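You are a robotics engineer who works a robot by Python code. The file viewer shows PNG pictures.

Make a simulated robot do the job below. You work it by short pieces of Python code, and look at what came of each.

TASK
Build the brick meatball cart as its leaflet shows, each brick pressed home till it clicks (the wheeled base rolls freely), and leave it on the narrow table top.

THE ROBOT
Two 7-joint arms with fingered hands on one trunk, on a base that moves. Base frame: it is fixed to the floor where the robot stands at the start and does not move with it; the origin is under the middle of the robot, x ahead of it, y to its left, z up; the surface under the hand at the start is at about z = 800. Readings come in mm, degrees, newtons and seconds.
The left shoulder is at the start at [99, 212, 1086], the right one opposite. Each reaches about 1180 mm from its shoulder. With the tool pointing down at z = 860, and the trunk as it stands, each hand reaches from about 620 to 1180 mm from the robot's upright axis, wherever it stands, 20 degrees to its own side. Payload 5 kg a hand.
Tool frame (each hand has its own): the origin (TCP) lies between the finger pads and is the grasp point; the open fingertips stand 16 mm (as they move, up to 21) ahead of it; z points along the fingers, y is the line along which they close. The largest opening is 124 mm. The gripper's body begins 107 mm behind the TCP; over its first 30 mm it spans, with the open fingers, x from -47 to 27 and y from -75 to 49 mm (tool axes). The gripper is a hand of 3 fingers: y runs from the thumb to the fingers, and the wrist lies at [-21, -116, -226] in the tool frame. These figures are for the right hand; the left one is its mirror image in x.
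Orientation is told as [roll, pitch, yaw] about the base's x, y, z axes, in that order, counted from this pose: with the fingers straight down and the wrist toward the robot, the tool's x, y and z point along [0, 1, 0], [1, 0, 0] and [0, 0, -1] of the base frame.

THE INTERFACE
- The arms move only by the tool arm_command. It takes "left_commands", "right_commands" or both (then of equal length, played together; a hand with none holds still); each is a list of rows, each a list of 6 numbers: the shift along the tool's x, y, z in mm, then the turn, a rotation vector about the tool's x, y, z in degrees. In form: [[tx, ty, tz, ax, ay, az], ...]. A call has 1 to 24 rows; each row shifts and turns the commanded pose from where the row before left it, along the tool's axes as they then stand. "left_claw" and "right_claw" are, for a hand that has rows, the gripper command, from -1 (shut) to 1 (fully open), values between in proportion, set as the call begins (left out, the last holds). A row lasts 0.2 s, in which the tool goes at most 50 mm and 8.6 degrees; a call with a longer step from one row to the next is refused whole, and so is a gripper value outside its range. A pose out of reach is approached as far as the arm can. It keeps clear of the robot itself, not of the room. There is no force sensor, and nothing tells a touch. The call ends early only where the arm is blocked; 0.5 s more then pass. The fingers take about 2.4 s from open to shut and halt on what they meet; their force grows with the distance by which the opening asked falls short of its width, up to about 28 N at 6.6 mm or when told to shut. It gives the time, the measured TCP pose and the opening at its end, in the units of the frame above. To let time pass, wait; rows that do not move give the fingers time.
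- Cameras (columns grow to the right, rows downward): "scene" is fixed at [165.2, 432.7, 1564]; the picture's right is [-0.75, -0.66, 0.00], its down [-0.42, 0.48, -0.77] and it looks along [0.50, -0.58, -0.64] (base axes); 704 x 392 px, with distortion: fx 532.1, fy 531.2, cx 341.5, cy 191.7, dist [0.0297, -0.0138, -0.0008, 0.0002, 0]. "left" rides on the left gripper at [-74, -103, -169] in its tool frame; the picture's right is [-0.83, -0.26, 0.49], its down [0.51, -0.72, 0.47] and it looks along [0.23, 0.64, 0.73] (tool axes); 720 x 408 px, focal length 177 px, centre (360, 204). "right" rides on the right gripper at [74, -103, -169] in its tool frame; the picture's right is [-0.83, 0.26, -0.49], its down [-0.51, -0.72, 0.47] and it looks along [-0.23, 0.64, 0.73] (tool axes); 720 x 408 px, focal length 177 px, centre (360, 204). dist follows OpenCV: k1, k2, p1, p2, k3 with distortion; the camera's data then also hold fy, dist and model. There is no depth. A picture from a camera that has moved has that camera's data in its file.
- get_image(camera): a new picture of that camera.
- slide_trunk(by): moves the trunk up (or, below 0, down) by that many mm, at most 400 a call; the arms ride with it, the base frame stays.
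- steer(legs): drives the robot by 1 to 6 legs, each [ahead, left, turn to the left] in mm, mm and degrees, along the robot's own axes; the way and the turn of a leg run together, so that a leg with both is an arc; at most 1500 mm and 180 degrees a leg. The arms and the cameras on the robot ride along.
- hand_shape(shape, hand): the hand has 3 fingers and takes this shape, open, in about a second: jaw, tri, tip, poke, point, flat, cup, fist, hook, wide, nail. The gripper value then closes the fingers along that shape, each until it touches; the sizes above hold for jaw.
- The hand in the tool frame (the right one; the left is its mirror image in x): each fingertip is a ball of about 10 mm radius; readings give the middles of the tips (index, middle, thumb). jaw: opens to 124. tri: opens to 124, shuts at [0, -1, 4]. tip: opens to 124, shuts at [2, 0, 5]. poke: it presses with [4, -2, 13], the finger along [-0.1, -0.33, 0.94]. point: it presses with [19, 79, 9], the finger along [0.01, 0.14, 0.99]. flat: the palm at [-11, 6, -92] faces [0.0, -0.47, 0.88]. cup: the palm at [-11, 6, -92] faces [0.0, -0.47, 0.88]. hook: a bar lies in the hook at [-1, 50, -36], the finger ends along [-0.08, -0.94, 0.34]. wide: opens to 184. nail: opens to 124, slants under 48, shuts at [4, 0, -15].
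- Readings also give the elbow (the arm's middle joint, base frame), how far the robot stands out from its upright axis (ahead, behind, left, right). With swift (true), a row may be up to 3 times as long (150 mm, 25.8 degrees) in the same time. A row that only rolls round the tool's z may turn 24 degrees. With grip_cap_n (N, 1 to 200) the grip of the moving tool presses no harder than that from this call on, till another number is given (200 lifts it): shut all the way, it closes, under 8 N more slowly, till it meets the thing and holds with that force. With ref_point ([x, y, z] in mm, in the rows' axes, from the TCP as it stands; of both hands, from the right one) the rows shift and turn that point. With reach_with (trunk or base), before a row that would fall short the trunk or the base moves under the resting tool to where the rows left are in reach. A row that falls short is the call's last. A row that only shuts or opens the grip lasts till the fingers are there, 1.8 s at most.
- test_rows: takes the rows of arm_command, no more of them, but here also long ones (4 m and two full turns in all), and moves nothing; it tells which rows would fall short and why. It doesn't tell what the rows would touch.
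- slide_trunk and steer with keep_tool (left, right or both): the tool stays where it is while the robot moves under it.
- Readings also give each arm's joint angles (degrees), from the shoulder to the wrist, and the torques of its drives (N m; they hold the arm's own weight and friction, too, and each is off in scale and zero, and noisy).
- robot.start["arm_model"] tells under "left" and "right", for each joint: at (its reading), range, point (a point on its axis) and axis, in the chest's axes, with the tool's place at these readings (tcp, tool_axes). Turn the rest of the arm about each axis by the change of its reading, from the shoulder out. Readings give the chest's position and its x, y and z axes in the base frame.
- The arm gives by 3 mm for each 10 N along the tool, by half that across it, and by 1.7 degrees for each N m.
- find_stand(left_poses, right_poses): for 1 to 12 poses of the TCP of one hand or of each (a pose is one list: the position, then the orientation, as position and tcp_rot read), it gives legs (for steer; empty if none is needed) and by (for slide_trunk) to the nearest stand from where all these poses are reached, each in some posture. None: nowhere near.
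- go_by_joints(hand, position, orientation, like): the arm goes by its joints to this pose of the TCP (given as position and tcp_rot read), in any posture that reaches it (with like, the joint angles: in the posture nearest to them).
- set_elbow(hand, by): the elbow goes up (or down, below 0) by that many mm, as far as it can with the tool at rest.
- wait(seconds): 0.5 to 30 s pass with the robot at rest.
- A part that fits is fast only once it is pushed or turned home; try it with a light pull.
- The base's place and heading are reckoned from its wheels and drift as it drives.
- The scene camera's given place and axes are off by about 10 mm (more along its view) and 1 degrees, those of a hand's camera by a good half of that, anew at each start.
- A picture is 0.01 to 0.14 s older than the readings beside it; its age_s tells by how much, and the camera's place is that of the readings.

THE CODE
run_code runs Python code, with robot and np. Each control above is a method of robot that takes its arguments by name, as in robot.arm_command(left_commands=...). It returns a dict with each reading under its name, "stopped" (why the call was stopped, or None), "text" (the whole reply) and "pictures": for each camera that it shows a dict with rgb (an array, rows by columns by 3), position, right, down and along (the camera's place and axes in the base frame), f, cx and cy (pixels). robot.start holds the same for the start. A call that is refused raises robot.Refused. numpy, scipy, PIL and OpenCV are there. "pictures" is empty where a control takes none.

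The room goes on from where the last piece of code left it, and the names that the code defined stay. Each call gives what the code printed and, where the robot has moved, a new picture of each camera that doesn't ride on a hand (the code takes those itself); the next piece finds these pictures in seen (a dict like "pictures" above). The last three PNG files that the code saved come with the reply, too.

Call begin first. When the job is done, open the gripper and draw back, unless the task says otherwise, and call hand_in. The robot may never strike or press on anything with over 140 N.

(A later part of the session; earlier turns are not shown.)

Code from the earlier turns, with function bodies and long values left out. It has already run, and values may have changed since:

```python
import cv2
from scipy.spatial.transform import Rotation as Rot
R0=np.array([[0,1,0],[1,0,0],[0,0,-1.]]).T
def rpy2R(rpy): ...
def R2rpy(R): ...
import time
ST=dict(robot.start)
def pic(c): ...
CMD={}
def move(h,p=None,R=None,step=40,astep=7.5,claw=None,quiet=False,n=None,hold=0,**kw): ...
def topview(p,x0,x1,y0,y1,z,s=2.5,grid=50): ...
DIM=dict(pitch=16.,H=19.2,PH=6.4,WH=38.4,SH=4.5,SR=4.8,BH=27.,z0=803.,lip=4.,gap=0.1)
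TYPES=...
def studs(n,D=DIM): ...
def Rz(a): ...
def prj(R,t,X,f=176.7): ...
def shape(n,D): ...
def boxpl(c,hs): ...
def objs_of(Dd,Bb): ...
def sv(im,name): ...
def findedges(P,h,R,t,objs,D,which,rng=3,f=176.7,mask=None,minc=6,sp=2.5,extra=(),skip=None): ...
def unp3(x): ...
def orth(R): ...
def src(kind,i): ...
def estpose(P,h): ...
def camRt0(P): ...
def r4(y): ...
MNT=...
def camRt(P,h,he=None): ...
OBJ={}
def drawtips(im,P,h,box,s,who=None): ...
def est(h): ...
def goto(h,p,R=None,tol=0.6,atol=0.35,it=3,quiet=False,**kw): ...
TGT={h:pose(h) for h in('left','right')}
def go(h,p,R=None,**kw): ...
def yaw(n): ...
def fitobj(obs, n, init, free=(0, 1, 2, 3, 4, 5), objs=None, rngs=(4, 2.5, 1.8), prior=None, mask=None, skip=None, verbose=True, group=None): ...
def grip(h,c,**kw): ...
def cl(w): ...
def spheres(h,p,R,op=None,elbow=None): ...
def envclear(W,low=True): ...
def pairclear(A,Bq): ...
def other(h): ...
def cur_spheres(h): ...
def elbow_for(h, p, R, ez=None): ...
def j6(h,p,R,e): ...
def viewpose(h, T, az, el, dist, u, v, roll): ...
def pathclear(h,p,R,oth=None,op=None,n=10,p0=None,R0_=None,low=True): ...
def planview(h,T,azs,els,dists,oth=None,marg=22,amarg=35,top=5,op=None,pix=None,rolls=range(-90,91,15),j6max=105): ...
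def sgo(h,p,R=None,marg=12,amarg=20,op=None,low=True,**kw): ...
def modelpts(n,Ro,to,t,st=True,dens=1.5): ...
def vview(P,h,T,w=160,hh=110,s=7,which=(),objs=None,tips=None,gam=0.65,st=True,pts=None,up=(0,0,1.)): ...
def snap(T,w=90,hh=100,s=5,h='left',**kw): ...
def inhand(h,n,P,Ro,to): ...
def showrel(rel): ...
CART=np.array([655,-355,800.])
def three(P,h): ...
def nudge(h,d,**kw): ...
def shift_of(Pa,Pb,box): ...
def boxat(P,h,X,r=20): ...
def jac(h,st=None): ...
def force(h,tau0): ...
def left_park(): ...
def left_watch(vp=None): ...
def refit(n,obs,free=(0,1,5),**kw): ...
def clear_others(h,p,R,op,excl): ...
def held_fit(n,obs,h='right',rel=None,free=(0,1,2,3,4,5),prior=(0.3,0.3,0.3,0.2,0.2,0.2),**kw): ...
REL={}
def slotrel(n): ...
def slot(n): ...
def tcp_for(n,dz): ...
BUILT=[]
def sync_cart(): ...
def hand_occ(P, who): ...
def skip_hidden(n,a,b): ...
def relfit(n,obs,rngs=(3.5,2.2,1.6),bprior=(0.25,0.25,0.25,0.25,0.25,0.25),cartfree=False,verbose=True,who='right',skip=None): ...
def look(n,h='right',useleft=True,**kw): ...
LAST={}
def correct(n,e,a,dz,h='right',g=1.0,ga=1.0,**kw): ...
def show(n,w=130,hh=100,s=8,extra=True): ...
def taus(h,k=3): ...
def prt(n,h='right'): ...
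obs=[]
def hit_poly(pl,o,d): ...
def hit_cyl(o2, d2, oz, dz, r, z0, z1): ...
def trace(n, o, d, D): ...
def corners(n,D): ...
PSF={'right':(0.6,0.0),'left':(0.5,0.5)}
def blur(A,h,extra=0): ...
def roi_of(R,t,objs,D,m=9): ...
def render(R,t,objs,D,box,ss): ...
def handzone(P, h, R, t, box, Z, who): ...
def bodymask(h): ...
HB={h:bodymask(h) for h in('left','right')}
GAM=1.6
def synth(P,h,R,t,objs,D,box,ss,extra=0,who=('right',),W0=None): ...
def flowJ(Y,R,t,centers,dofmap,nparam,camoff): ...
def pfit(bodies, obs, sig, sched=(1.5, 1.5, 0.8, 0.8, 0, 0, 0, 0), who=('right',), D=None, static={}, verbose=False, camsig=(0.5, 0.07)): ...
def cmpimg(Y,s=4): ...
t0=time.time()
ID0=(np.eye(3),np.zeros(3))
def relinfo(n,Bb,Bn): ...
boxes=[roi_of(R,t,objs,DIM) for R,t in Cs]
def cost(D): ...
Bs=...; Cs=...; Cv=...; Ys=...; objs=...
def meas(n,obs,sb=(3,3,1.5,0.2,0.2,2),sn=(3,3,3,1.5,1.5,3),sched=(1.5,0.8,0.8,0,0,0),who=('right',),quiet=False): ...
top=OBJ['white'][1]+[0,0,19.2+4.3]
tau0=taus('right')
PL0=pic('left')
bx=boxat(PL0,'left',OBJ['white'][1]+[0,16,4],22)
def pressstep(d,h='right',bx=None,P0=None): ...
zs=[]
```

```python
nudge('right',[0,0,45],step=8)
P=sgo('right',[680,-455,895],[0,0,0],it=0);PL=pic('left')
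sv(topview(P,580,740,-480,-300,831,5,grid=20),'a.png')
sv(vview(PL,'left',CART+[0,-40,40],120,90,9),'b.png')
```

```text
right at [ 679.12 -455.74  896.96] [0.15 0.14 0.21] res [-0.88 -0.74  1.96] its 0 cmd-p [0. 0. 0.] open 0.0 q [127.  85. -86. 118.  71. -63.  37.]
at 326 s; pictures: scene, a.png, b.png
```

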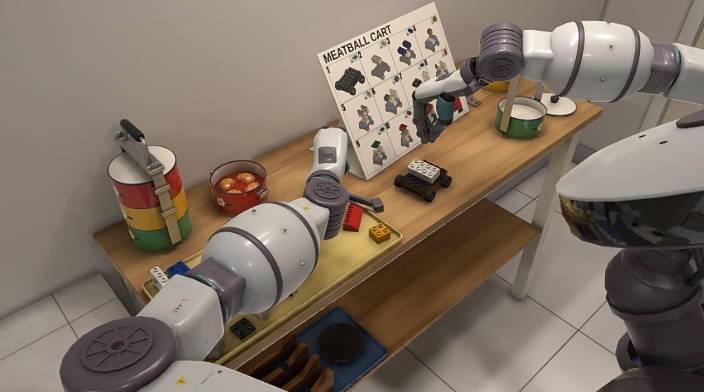

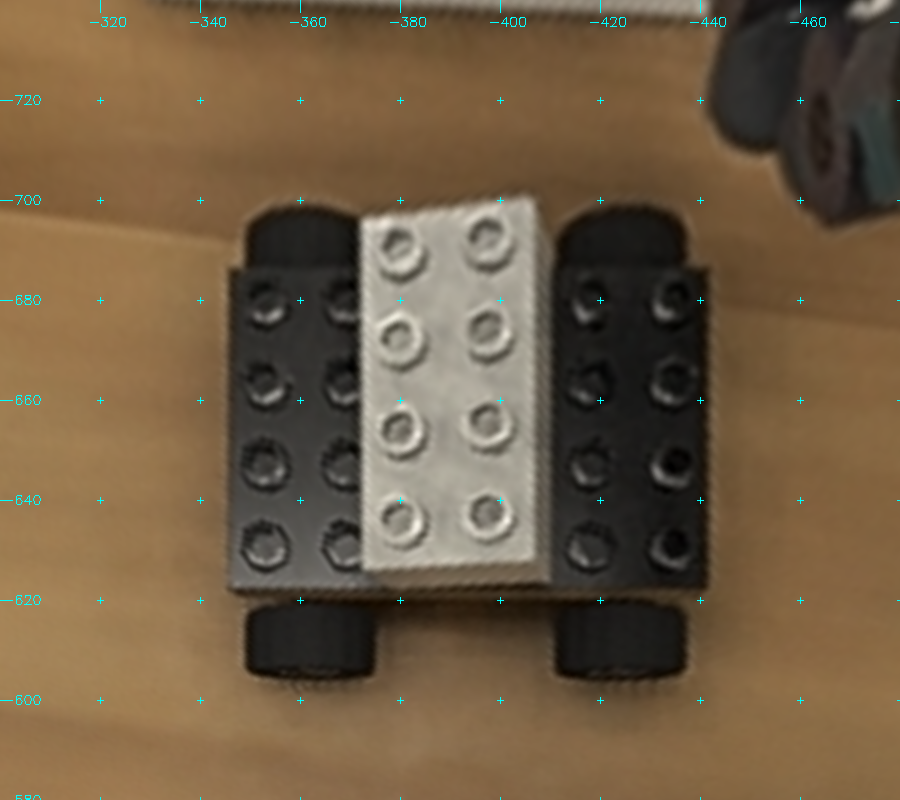

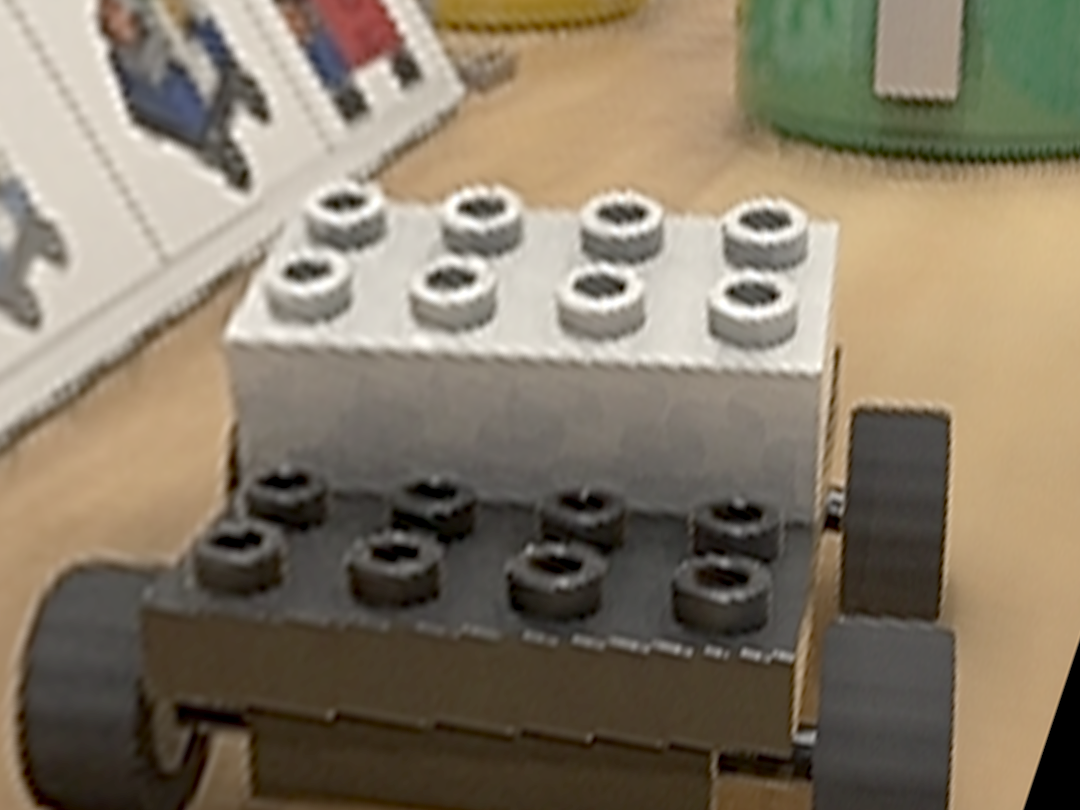

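```python
OBJ['base']=(Rz(-90.2),np.array([654.5,-394,798.8]))
Rs,ts=slot('white');OBJ['white']=(Rot.from_euler('x',-7,degrees=True).as_matrix()@Rs,ts+[0,0.5,2.1])
obs=[(P,'right'),(PL,'left')]
e,a=meas('white',obs,sn=(3,3,3,5,3,3),sched=(2,1.5,1.5,0.8,0.8,0,0,0,0))
e,a=meas('white',obs,sn=(3,3,3,5,3,3),sched=(0,0,0,0))
show('white',100,80,11)
```

```text
white off [-0.02  2.29  3.87] rot [-7.79 -0.29  0.88] sd [0.08 0.16 0.12] | cart [ 654.89 -398.23  797.26] [ -0.01   0.18 -89.98] cost [1.01, 0.6]
white off [0.16 2.26 4.25] rot [-8.15 -0.24  0.93] sd [0.07 0.15 0.12] | cart [ 654.94 -399.02  796.83] [  0.06   0.38 -90.2 ] cost [0.93, 0.59]
at 326 s; pictures: a.png, b.png
```

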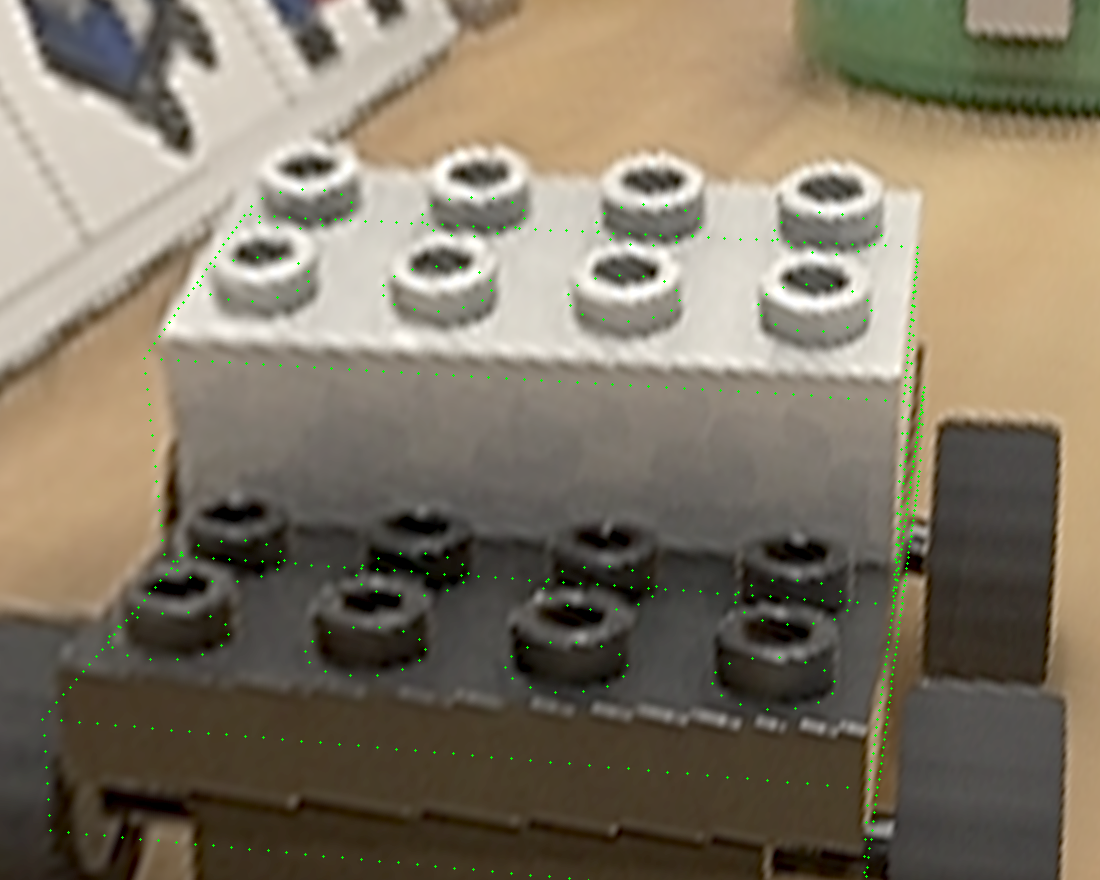

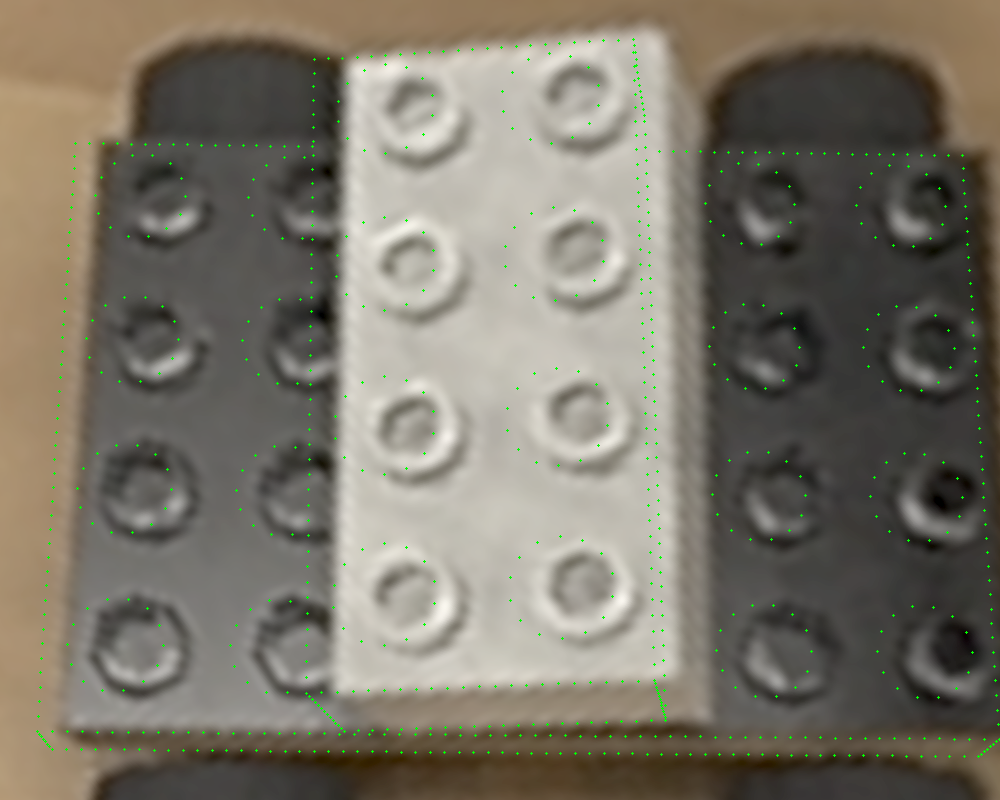

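```python
def topview(P,h,x0,x1,y0,y1,z,s=2.5,grid=50,gam=0.7):
    xx,yy=np.meshgrid(np.arange(x1,x0,-1/s),np.arange(y1,y0,-1/s),indexing='ij')
    uv=prj(*camRt(P,h),np.c_[xx.ravel(),yy.ravel(),np.full(xx.size,z)]).astype(np.float32)
    im=cv2.remap(P['rgb'],uv[:,0].reshape(xx.shape),uv[:,1].reshape(xx.shape),cv2.INTER_CUBIC);im=np.ascontiguousarray((255*(im/255.)**gam).astype(np.uint8))
    for x in range(int(np.ceil(x0/grid))*grid,int(x1),grid):
        r=int((x1-x)*s);cv2.putText(im,str(x),(2,r+4),0,0.45,(0,255,255),1)
        for y in range(int(np.ceil(y0/grid))*grid,int(y1),grid): cv2.drawMarker(im,(int((y1-y)*s),r),(0,255,255),cv2.MARKER_CROSS,6,1)
    for y in range(int(np.ceil(y0/grid))*grid,int(y1),grid): cv2.putText(im,str(y),(int((y1-y)*s)-18,14),0,0.45,(0,255,255),1)
    return im
def coarse(obs,shifts,along=(),fixed=(),who=('right',)):
    best=[];ax=OBJ['base'][0][:,0];mv=['base']+BUILT+list(along)
    for s in shifts:
        objs={m:(OBJ[m][0],OBJ[m][1]+ax*s) for m in mv};objs.update({m:OBJ[m] for m in fixed});c=0
        for P,h in obs:
            R,t=camRt(P,h);Y=synth(P,h,R,t,objs,DIM,roi_of(R,t,objs,DIM),1,1.5,who);c+=Y['cost'] if Y else 5
        best.append((c,s))
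    s=min(best)[1];print('coarse',s,[round(float(c),2) for c,_ in best])
    for m in mv: OBJ[m]=(OBJ[m][0],OBJ[m][1]+ax*s)
for P_,h_ in obs: P_.pop('Rt',None)
OBJ['base']=(Rz(-90.2),np.array([654.9,-400,798.8]))
Rs,ts=slot('white');OBJ['white']=(Rot.from_euler('x',-7,degrees=True).as_matrix()@Rs,ts+[0,0.5,2.1])
coarse(obs,range(-4,10,2),['white'])
e,a=meas('white',obs,sn=(3,3,3,5,3,3),sched=(1.5,1.5,0.8,0.8,0,0,0,0))
show('white',100,80,11)
```

```text
coarse 0 [1.12, 0.9, 0.62, 0.67, 0.94, 1.18, 1.3]
white off [ 0.08 -0.17  3.85] rot [-13.51  -0.2    0.16] sd [0.05 0.08 0.06] | cart [ 654.74 -401.78  799.19] [ -0.08  -0.37 -90.21] cost [0.41, 0.4]
at 326 s; pictures: a.png, b.png
```

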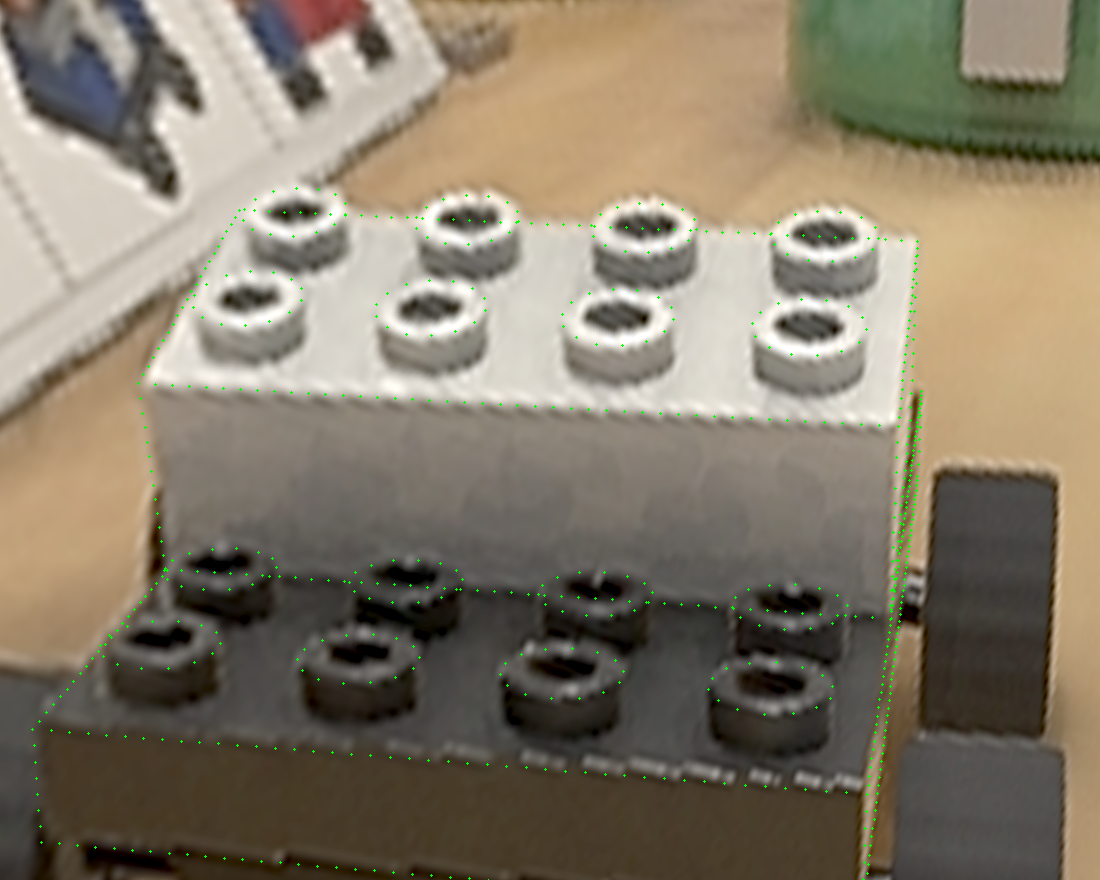

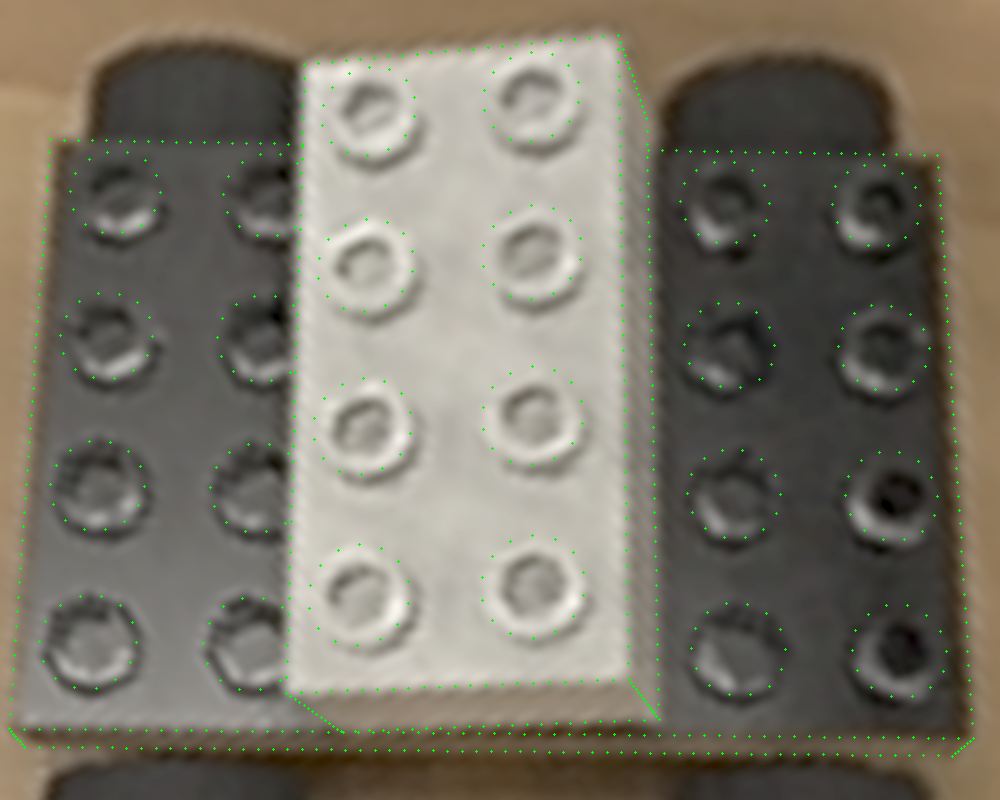

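```python
grip('right',cl(80))
Rw_,tw=OBJ['white'];Rg=Rw_@R0;pg=tw+Rw_@np.array([0,0,17.5])
print(pg,R2rpy(Rg),pathclear('right',pg,Rg,low=False))
sgo('right',pg+[0,8,45],Rg,it=1)
go('right',pg+[0,3,15],Rg,it=1,step=10)
P=go('right',pg,Rg,step=6)
grip('right',cl(65));grip('right',cl(55))
P=pic('right');PL=pic('left');e,a=meas('white',[(P,'right'),(PL,'left')])
def setrel(n,h='right'):
    Rc,tc=LAST[h]['Rt'];R=Rc@MNT[h][0].T;p=tc-R@MNT[h][1];REL[n]=(R.T@OBJ[n][0],R.T@(OBJ[n][1]-p))
setrel('white');showrel(REL['white']);show('white',110,80,10)
```

```text
right open 77.5 [[12.3, 50.1, 4.5], [-12.0, 49.2, 5.0], [-0.1, -51.0, 4.0]]
[ 654.82 -397.54  852.03] [-13.87  -0.15  -0.05] {'table': 31, 'tiffin': 423, 'pot': 262, 'gpot': 125, 'leaf': 46, 'wall': 218, 'arm': 95}
right at [ 653.79 -389.6   895.39] [-13.72  -0.16  -0.09] res [-1.04 -0.05 -1.65] its 1 cmd-p [-1.18 -0.86 -0.26] open 77.5 q [128.  78. -89. 129.  56. -78.  49.]
right at [ 656.53 -393.44  866.56] [-14.03  -0.4    0.02] res [ 1.71  1.11 -0.48] its 1 cmd-p [1.86 1.63 0.44] open 77.5 q [126.  79. -89. 129.  53. -76.  50.]
right at [ 655.08 -397.74  851.62] [-13.72  -0.08   0.03] res [ 0.25 -0.2  -0.41] its 0 cmd-p [0. 0. 0.] open 77.5 q [124.  79. -90. 128.  52. -75.  50.]
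right open 65.1 [[12.0, 41.8, 5.2], [-12.5, 42.6, 5.6], [-0.1, -43.4, 2.7]]
right open 58.1 [[12.0, 39.2, 5.4], [-12.4, 39.0, 5.5], [0.2, -39.7, 4.3]]
white off [ 0.05 -0.52  3.9 ] rot [-14.11  -0.41   0.11] sd [0.07 0.16 0.08] | cart [ 654.63 -401.52  799.26] [ -0.11  -0.22 -89.69] cost [0.3, 0.41]
   in hand: t [-0.51 -0.48 17.46] rot [-0.6  -0.22  0.39]
at 336 s; pictures: scene, a.png, b.png
```

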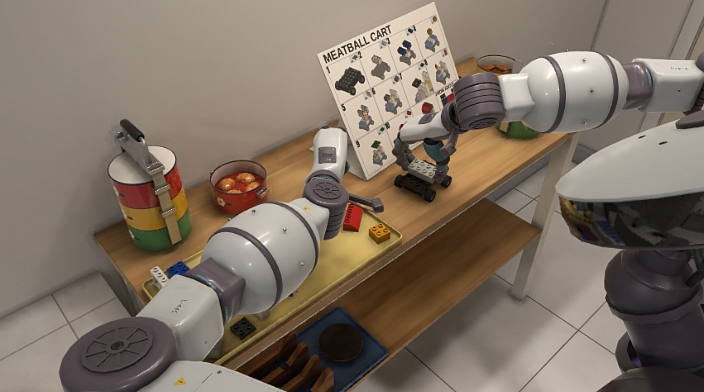

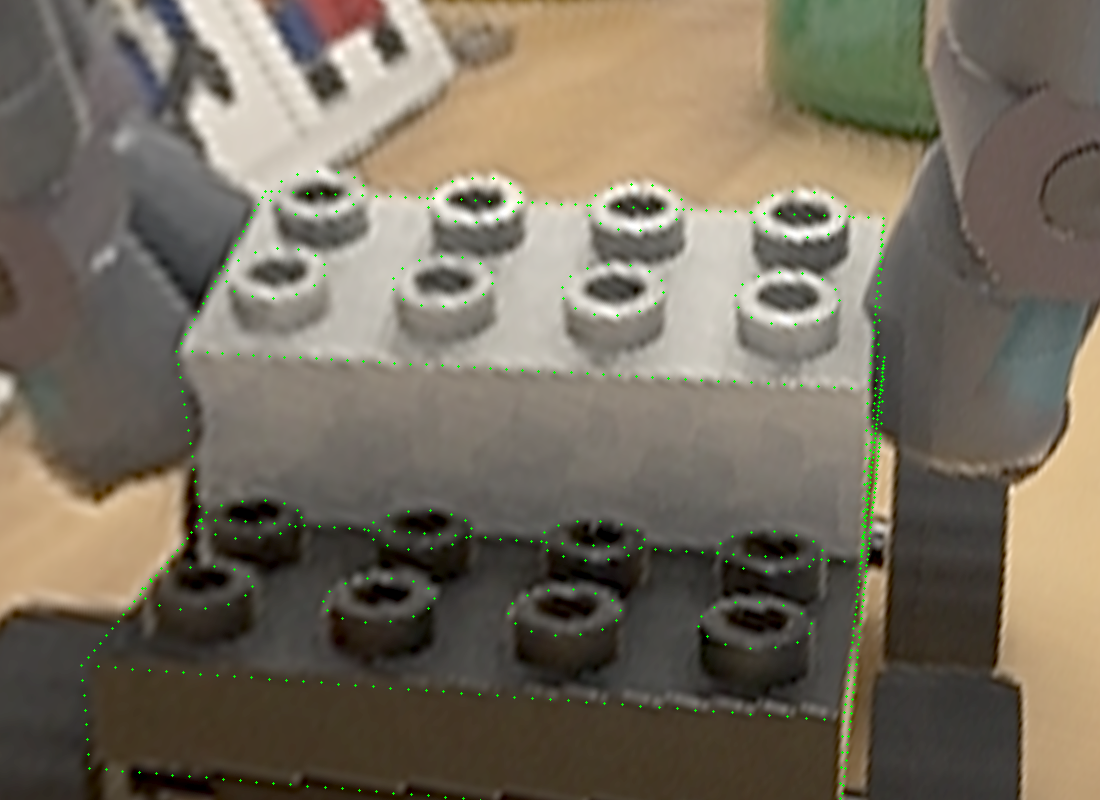

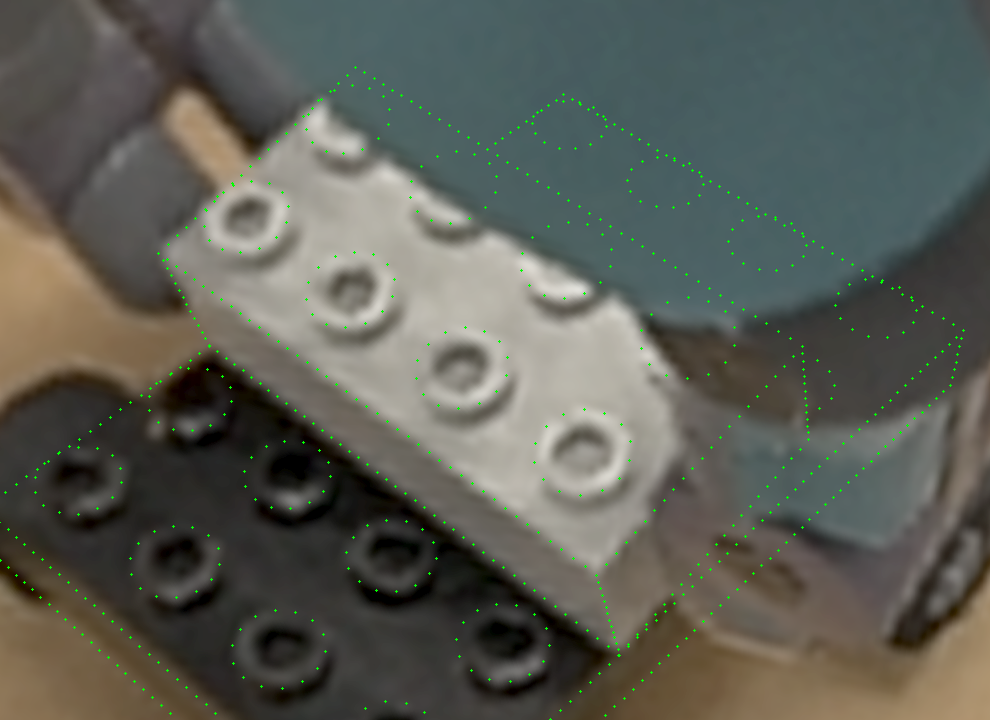

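```python
def rotabout(h,piv,rv,d=(0,0,0),**kw):
    dR=Rot.from_rotvec(rv,degrees=True).as_matrix();p=TGT[h][0];q=piv+dR@(p-piv)+np.array(d,float)
    move(h,CMD[h][0]+q-p,dR@CMD[h][1],quiet=True,**kw);TGT[h]=(q,dR@TGT[h][1])
def look(n,h='right',keep=False,**kw):
    P=pic(h);Po=pic(other(h));p,R=estpose(P,h)
    if not keep: OBJ[n]=(R@REL[n][0],p+R@REL[n][1])
    e,a=meas(n,[(P,h),(Po,other(h))],who=kw.pop('who',(h,)),**kw);setrel(n,h);return e,a
def prt(n,h='right'):
    p,R=estpose(LAST[h],h);print('      F',force(h,tau0).round(1),'defl',(p-TGT[h][0]).round(1),'op',ST[h+'_opening'],'inhand',REL[n][1].round(1),Rot.from_matrix(R0@REL[n][0]).as_euler('xyz',degrees=True).round(1))
tau0=taus('right')
piv=OBJ['white'][1]+OBJ['white'][0]@np.array([0,15.8,0])
for i in range(4):
    rotabout('right',piv,[3.5,0,0],[0,0,-0.5]);e,a=look('white',sn=(3,3,3,4,2,2),sched=(1.5,0.8,0,0,0));prt('white')
show('white',110,80,10)
```

```text
white off [ 0.02 -0.84  3.31] rot [-11.08  -0.44   0.12] sd [0.06 0.15 0.08] | cart [ 654.47 -402.01  799.3 ] [ -0.11  -0.15 -89.68] cost [0.33, 0.38]
      F [-0.9 -0.4  3.1] defl [ 0.1 -0.7  0.6] op 58.3 inhand [-0.5 -0.5 17.2] [-0.9 -0.   0.5]
white off [ 0.09 -0.7   2.61] rot [-7.51 -0.42  0.15] sd [0.06 0.14 0.08] | cart [ 654.45 -402.48  799.4 ] [ -0.09  -0.25 -89.79] cost [0.29, 0.36]
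      F [ 0.5 -0.2  5.2] defl [ 0.1 -0.8  1.6] op 58.4 inhand [-0.4 -0.4 17.2] [-0.7 -0.1  0.3]
white off [ 0.15 -0.55  2.33] rot [-5.59 -0.52  0.1 ] sd [0.07 0.14 0.08] | cart [ 654.55 -403.28  799.26] [ -0.08  -0.34 -89.75] cost [0.3, 0.38]
      F [-1.9 -0.3  6.2] defl [ 0.3 -0.9  2.3] op 58.5 inhand [-0.8 -0.5 17.2] [-2.3 -0.3  0.2]
white off [-0.27 -0.05  2.07] rot [-3.68 -0.63  0.42] sd [0.08 0.13 0.1 ] | cart [ 654.76 -403.77  799.17] [ -0.1   -0.33 -89.73] cost [0.35, 0.41]
      F [ 0.1 -0.6  9.1] defl [-0.3 -0.7  3. ] op 58.3 inhand [-0.7 -0.6 16.8] [-3.9 -0.3  0.5]
at 340 s; pictures: scene, a.png, b.png
```

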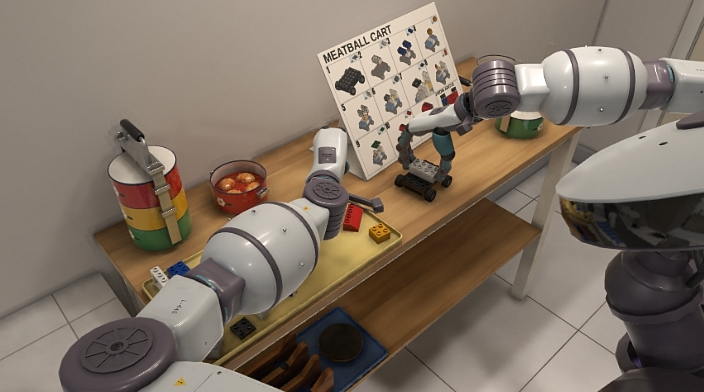

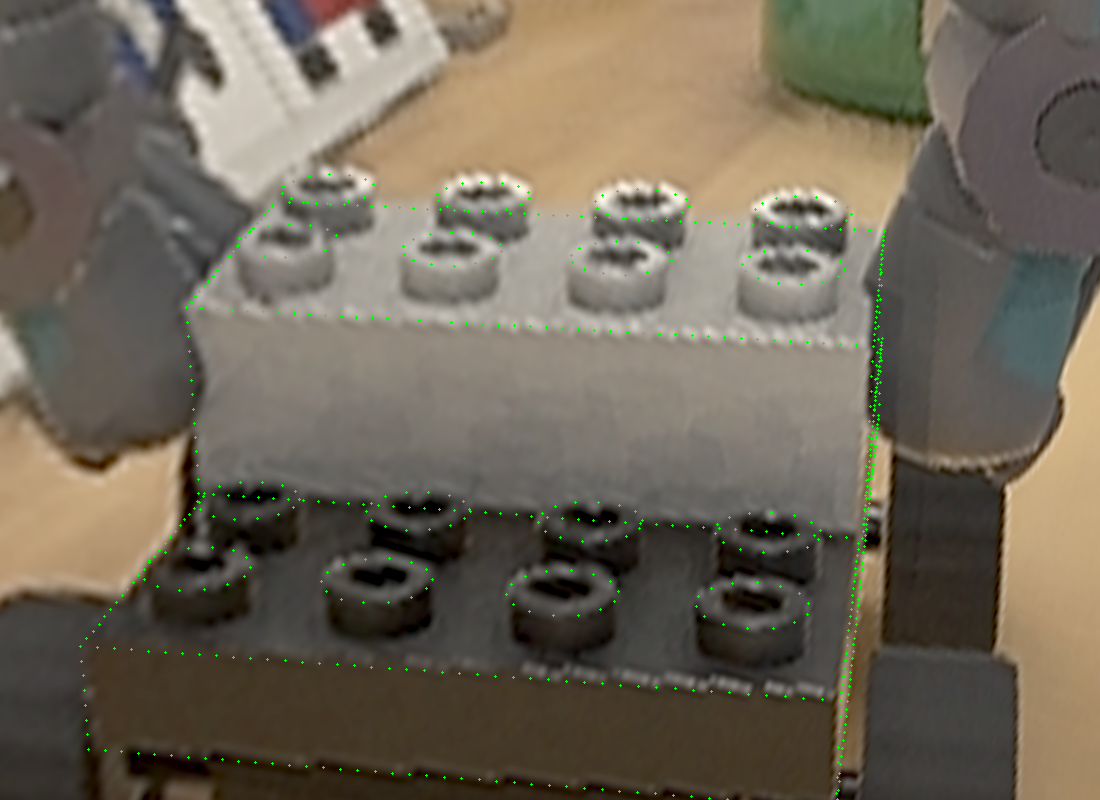

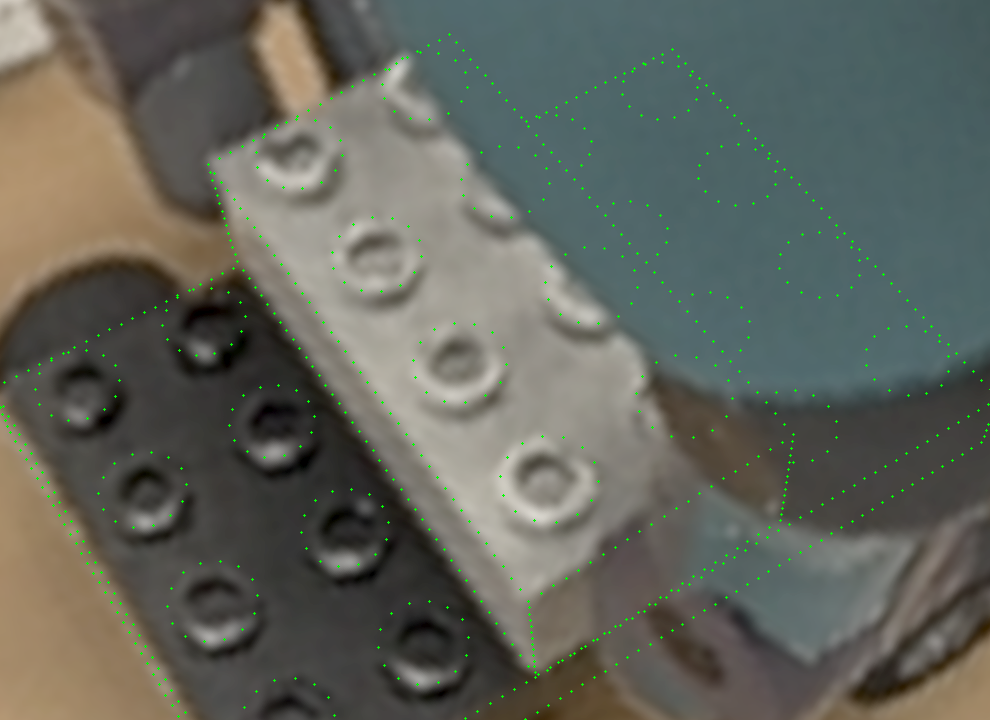

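```python
grip('right',cl(51))
for i in range(6):
    piv=OBJ['white'][1]
    rotabout('right',piv,[np.clip(-a[0]*0.6,-2,2),0,0],[0,0,-2]);e,a=look('white',keep=True,sn=(3,3,3,4,2,2),sched=(1.5,0.8,0,0,0));prt('white')
    if e[2]<0.5 or REL['white'][1][2]<14.5: break
show('white',110,80,10)
```

```text
right open 55.6 [[11.4, 39.0, 5.3], [-12.8, 38.9, 5.4], [-0.3, -38.6, 3.4]]
white off [-0.16  0.81  2.59] rot [-3.3  -0.7   0.92] sd [0.08 0.15 0.1 ] | cart [ 654.9  -404.24  799.61] [ -0.05  -0.24 -89.61] cost [0.45, 0.47]
      F [-0.1 -1.2 13.6] defl [-0.3 -1.6  5.6] op 56.5 inhand [ 0.  -0.5 16.1] [-5.2 -0.1  1.1]
white off [-0.09  0.21  1.71] rot [-1.02 -0.66  0.9 ] sd [0.08 0.13 0.09] | cart [ 654.81 -403.94  799.64] [ -0.14  -0.44 -89.77] cost [0.38, 0.35]
      F [-0.1 -0.6 15.2] defl [-0.3 -0.6  7.7] op 56.1 inhand [-0.9 -0.2 16.8] [-5.1  0.2  0.9]
white off [-0.2  -0.1   1.23] rot [ 0.67 -0.39  0.19] sd [0.08 0.12 0.08] | cart [ 654.67 -403.52  799.55] [ -0.16  -0.53 -89.78] cost [0.36, 0.36]
      F [-3.  -1.  17.6] defl [-0.5 -0.4  8.6] op 56.1 inhand [-1.1 -0.3 16.6] [-4.5  0.3  0.2]
white off [ 0.11 -0.14  0.86] rot [ 1.75 -0.64  0.25] sd [0.08 0.13 0.08] | cart [ 654.61 -403.86  798.91] [ -0.19  -0.82 -89.75] cost [0.34, 0.34]
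      F [ 0.1 -0.6 19.5] defl [-0.  -0.9  9.4] op 56.2 inhand [-0.8 -0.1 16.4] [-3.4  0.1  0.3]
white off [0.04 0.07 0.53] rot [ 1.52 -0.92  0.24] sd [0.1  0.15 0.12] | cart [ 654.91 -403.48  798.94] [ -0.16  -0.61 -89.75] cost [0.34, 0.42]
      F [-2.4  0.  20.9] defl [ 0.4 -0.6 10.4] op 56.2 inhand [-0.6 -0.3 15.7] [-2.4 -0.3  0.3]
white off [ 0.01 -0.16 -0.11] rot [ 0.31 -0.37  0.03] sd [0.08 0.13 0.09] | cart [ 654.71 -402.81  799.09] [ -0.1   -0.44 -89.73] cost [0.32, 0.35]
      F [-0.9 -0.7 23.9] defl [-0.   0.1 11.8] op 56.5 inhand [-0.7 -0.5 15.7] [-2.5  0.2  0.1]
at 345 s; pictures: scene, a.png, b.png
```

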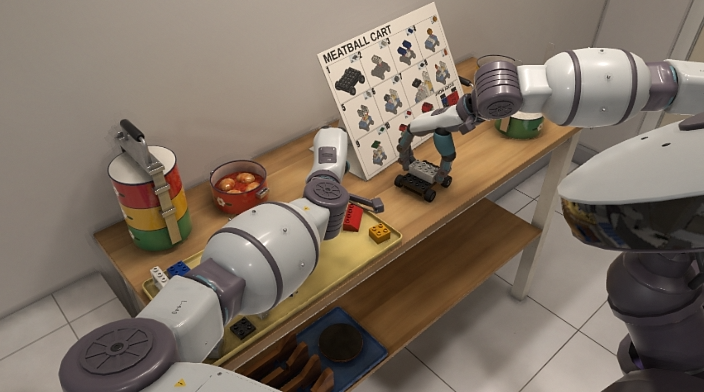

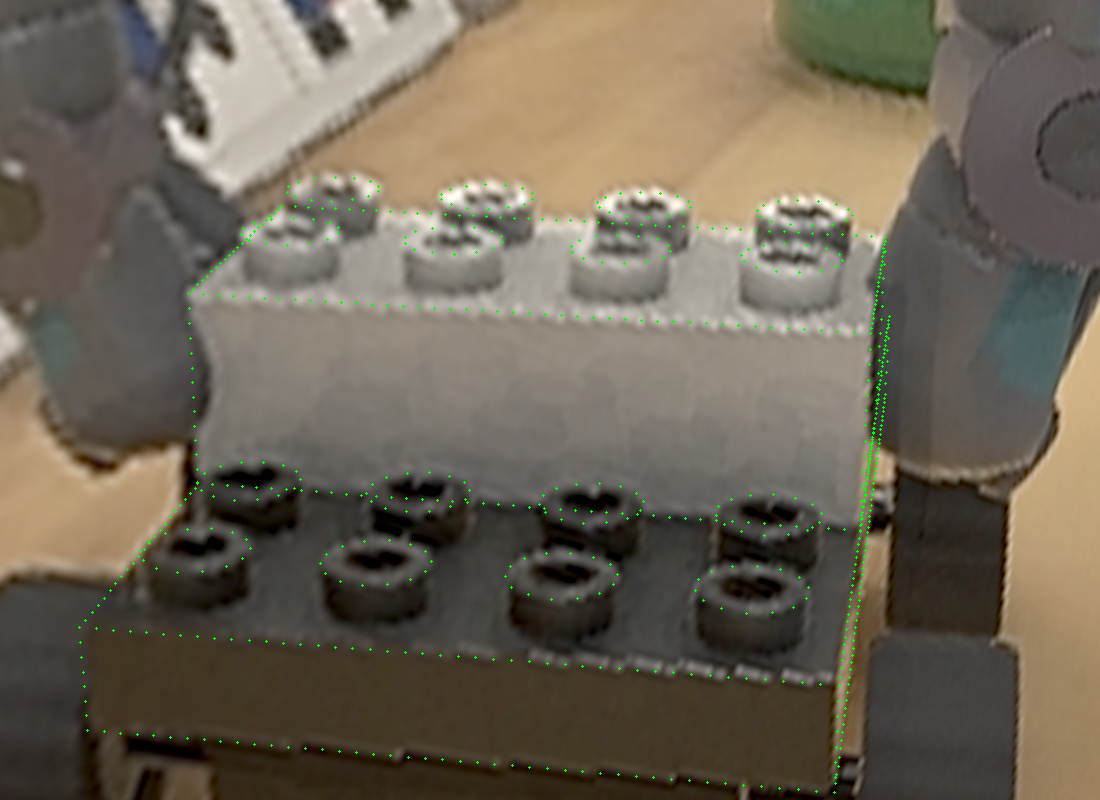

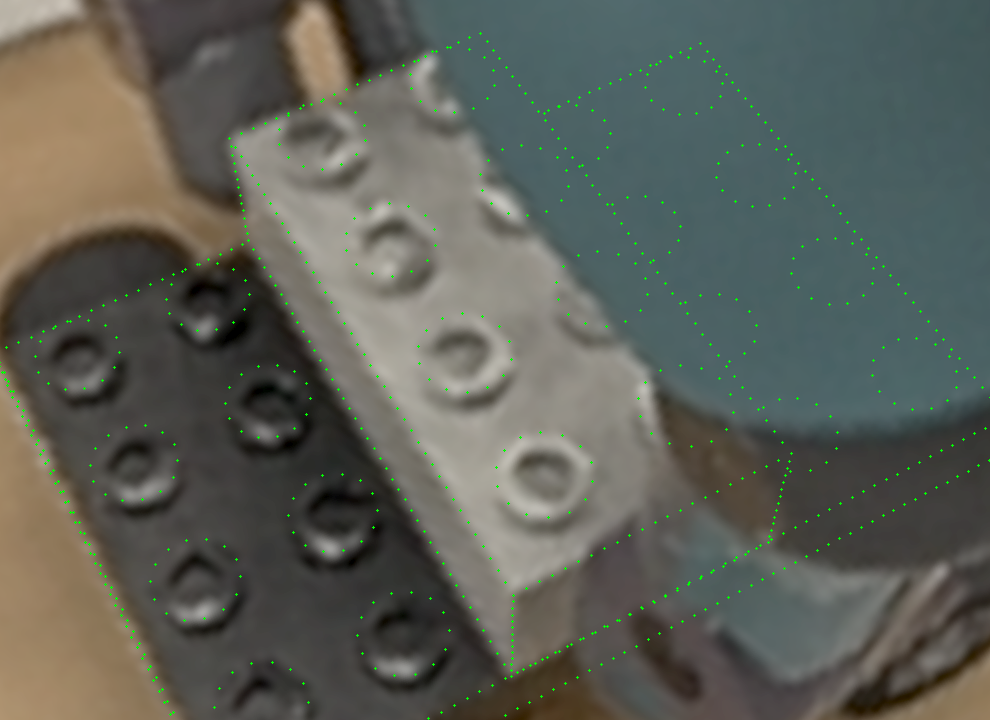

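```python
rotabout('right',OBJ['white'][1],[-2.5,0,0],[0,0,10],step=4);e,a=look('white',keep=True,sched=(0.8,0,0,0));prt('white')
nudge('right',[0,0,5]);
for m in('base','white'): OBJ[m]=(OBJ[m][0],OBJ[m][1]+[0,0,2.5])
e,a=look('white',keep=True,sb=(3,3,4,3,3,2),sched=(1.5,1.5,0.8,0,0,0));prt('white')
show('white',120,100,9)
```

```text
white off [-0.09 -0.06 -0.12] rot [ 0.06 -0.14  0.09] sd [0.07 0.15 0.09] | cart [ 654.41 -403.67  798.98] [ -0.12  -0.37 -89.68] cost [0.39, 0.36]
      F [ 0.2 -0.4  9.3] defl [-0.8 -1.   2.9] op 56.0 inhand [ 0.1 -0.2 16.9] [-0.3  0.5  0.3]
white off [-0.04  0.15  0.29] rot [ 1.08 -0.93  0.09] sd [0.1  0.14 0.11] | cart [ 654.11 -405.09  799.65] [ -0.54  -1.68 -89.7 ] cost [0.35, 0.44]
      F [-0.3 -1.   1.3] defl [-0.4 -0.8 -1.3] op 56.0 inhand [-0.2 -0.2 16.9] [-0.4 -0.1  0.3]
at 347 s; pictures: scene, a.png, b.png
```

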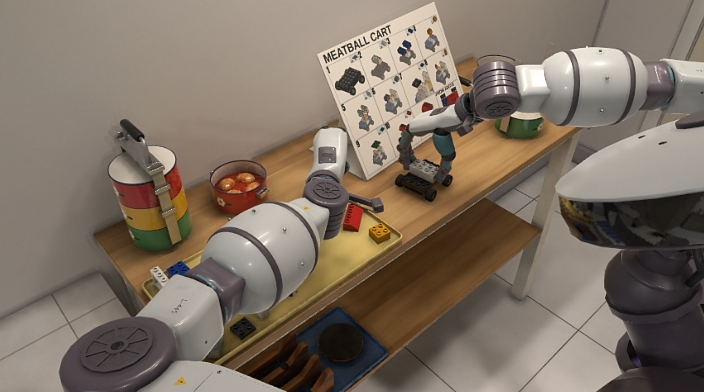

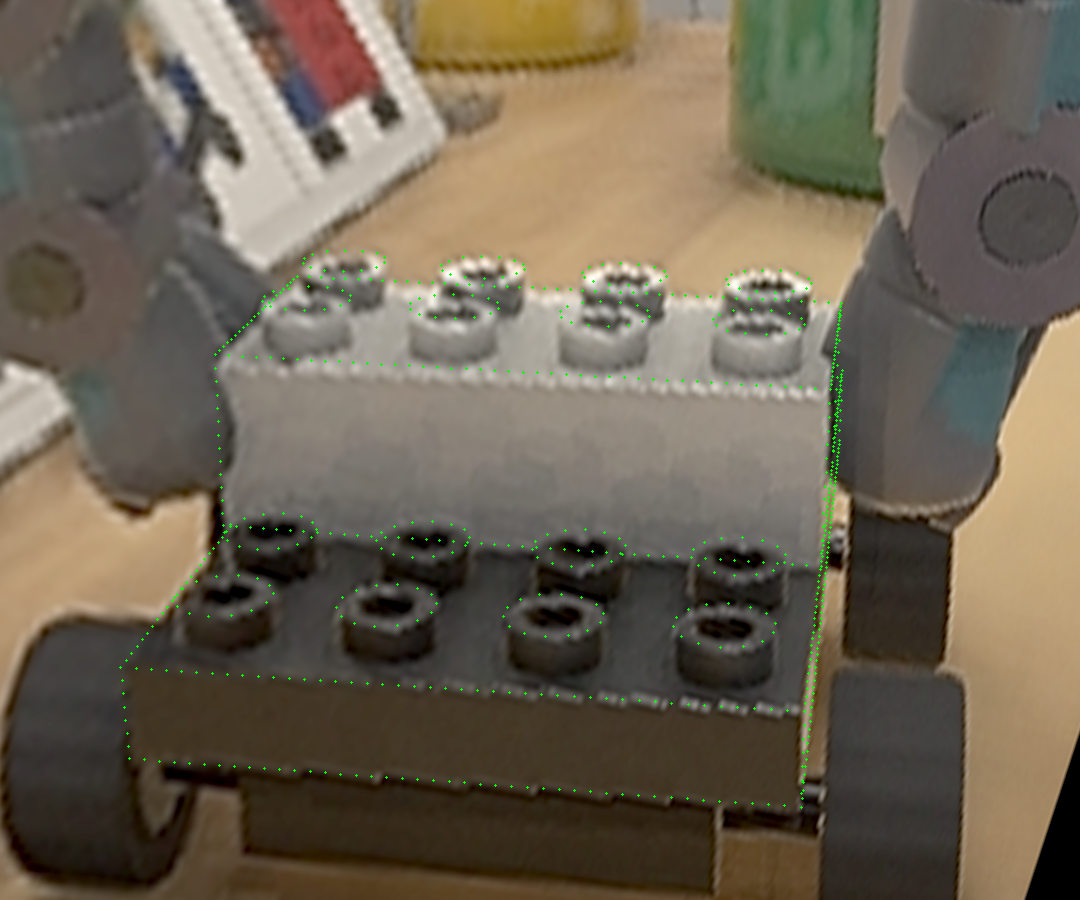

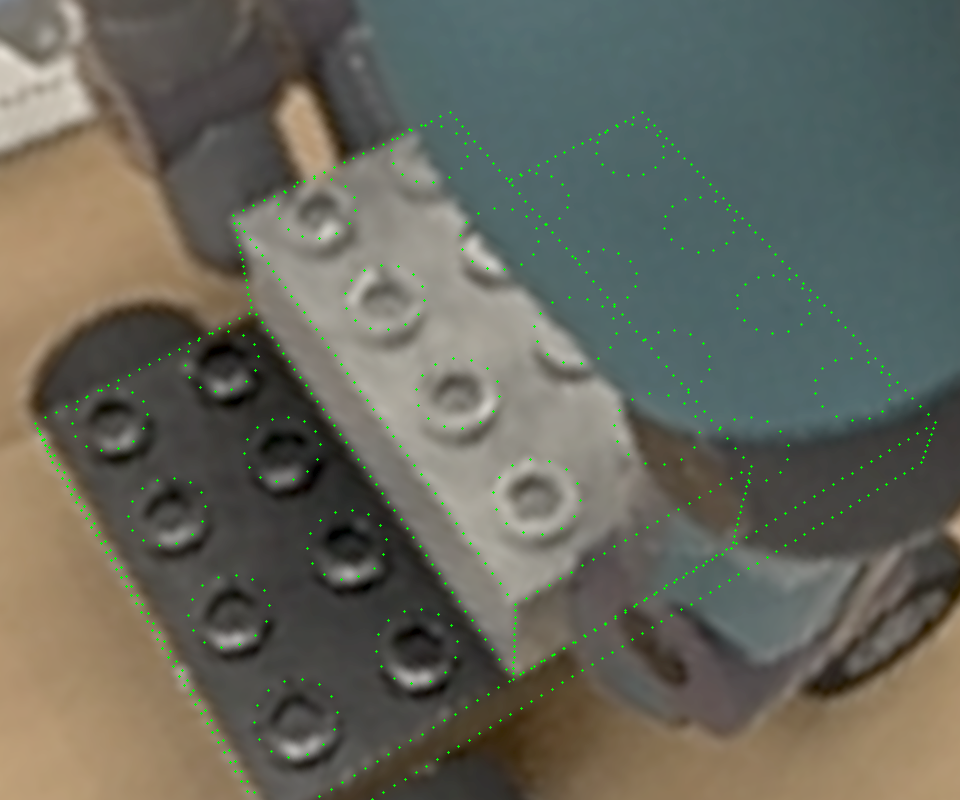

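```python
nudge('right',[0,0,4]);
OBJ['base']=(Rz(-89.7),OBJ['base'][1]+[0,1,3]);OBJ['white']=slot('white')
e,a=look('white',keep=True,sb=(3,3,4,3,3,2),sched=(1.5,1.5,0.8,0.8,0,0,0,0));prt('white')
show('white',120,100,9)
```

```text
white off [-0.02 -0.14 -0.09] rot [-0.05 -0.17  0.04] sd [0.07 0.12 0.08] | cart [ 654.03 -405.4   802.59] [ -0.34  -1.74 -89.61] cost [0.33, 0.35]
      F [-0.3 -1.1  0.6] defl [-0.4 -1.2 -1.7] op 56.0 inhand [-0.6 -0.3 17.4] [-1.6  0.5  0.3]
at 347 s; pictures: scene, a.png, b.png
```

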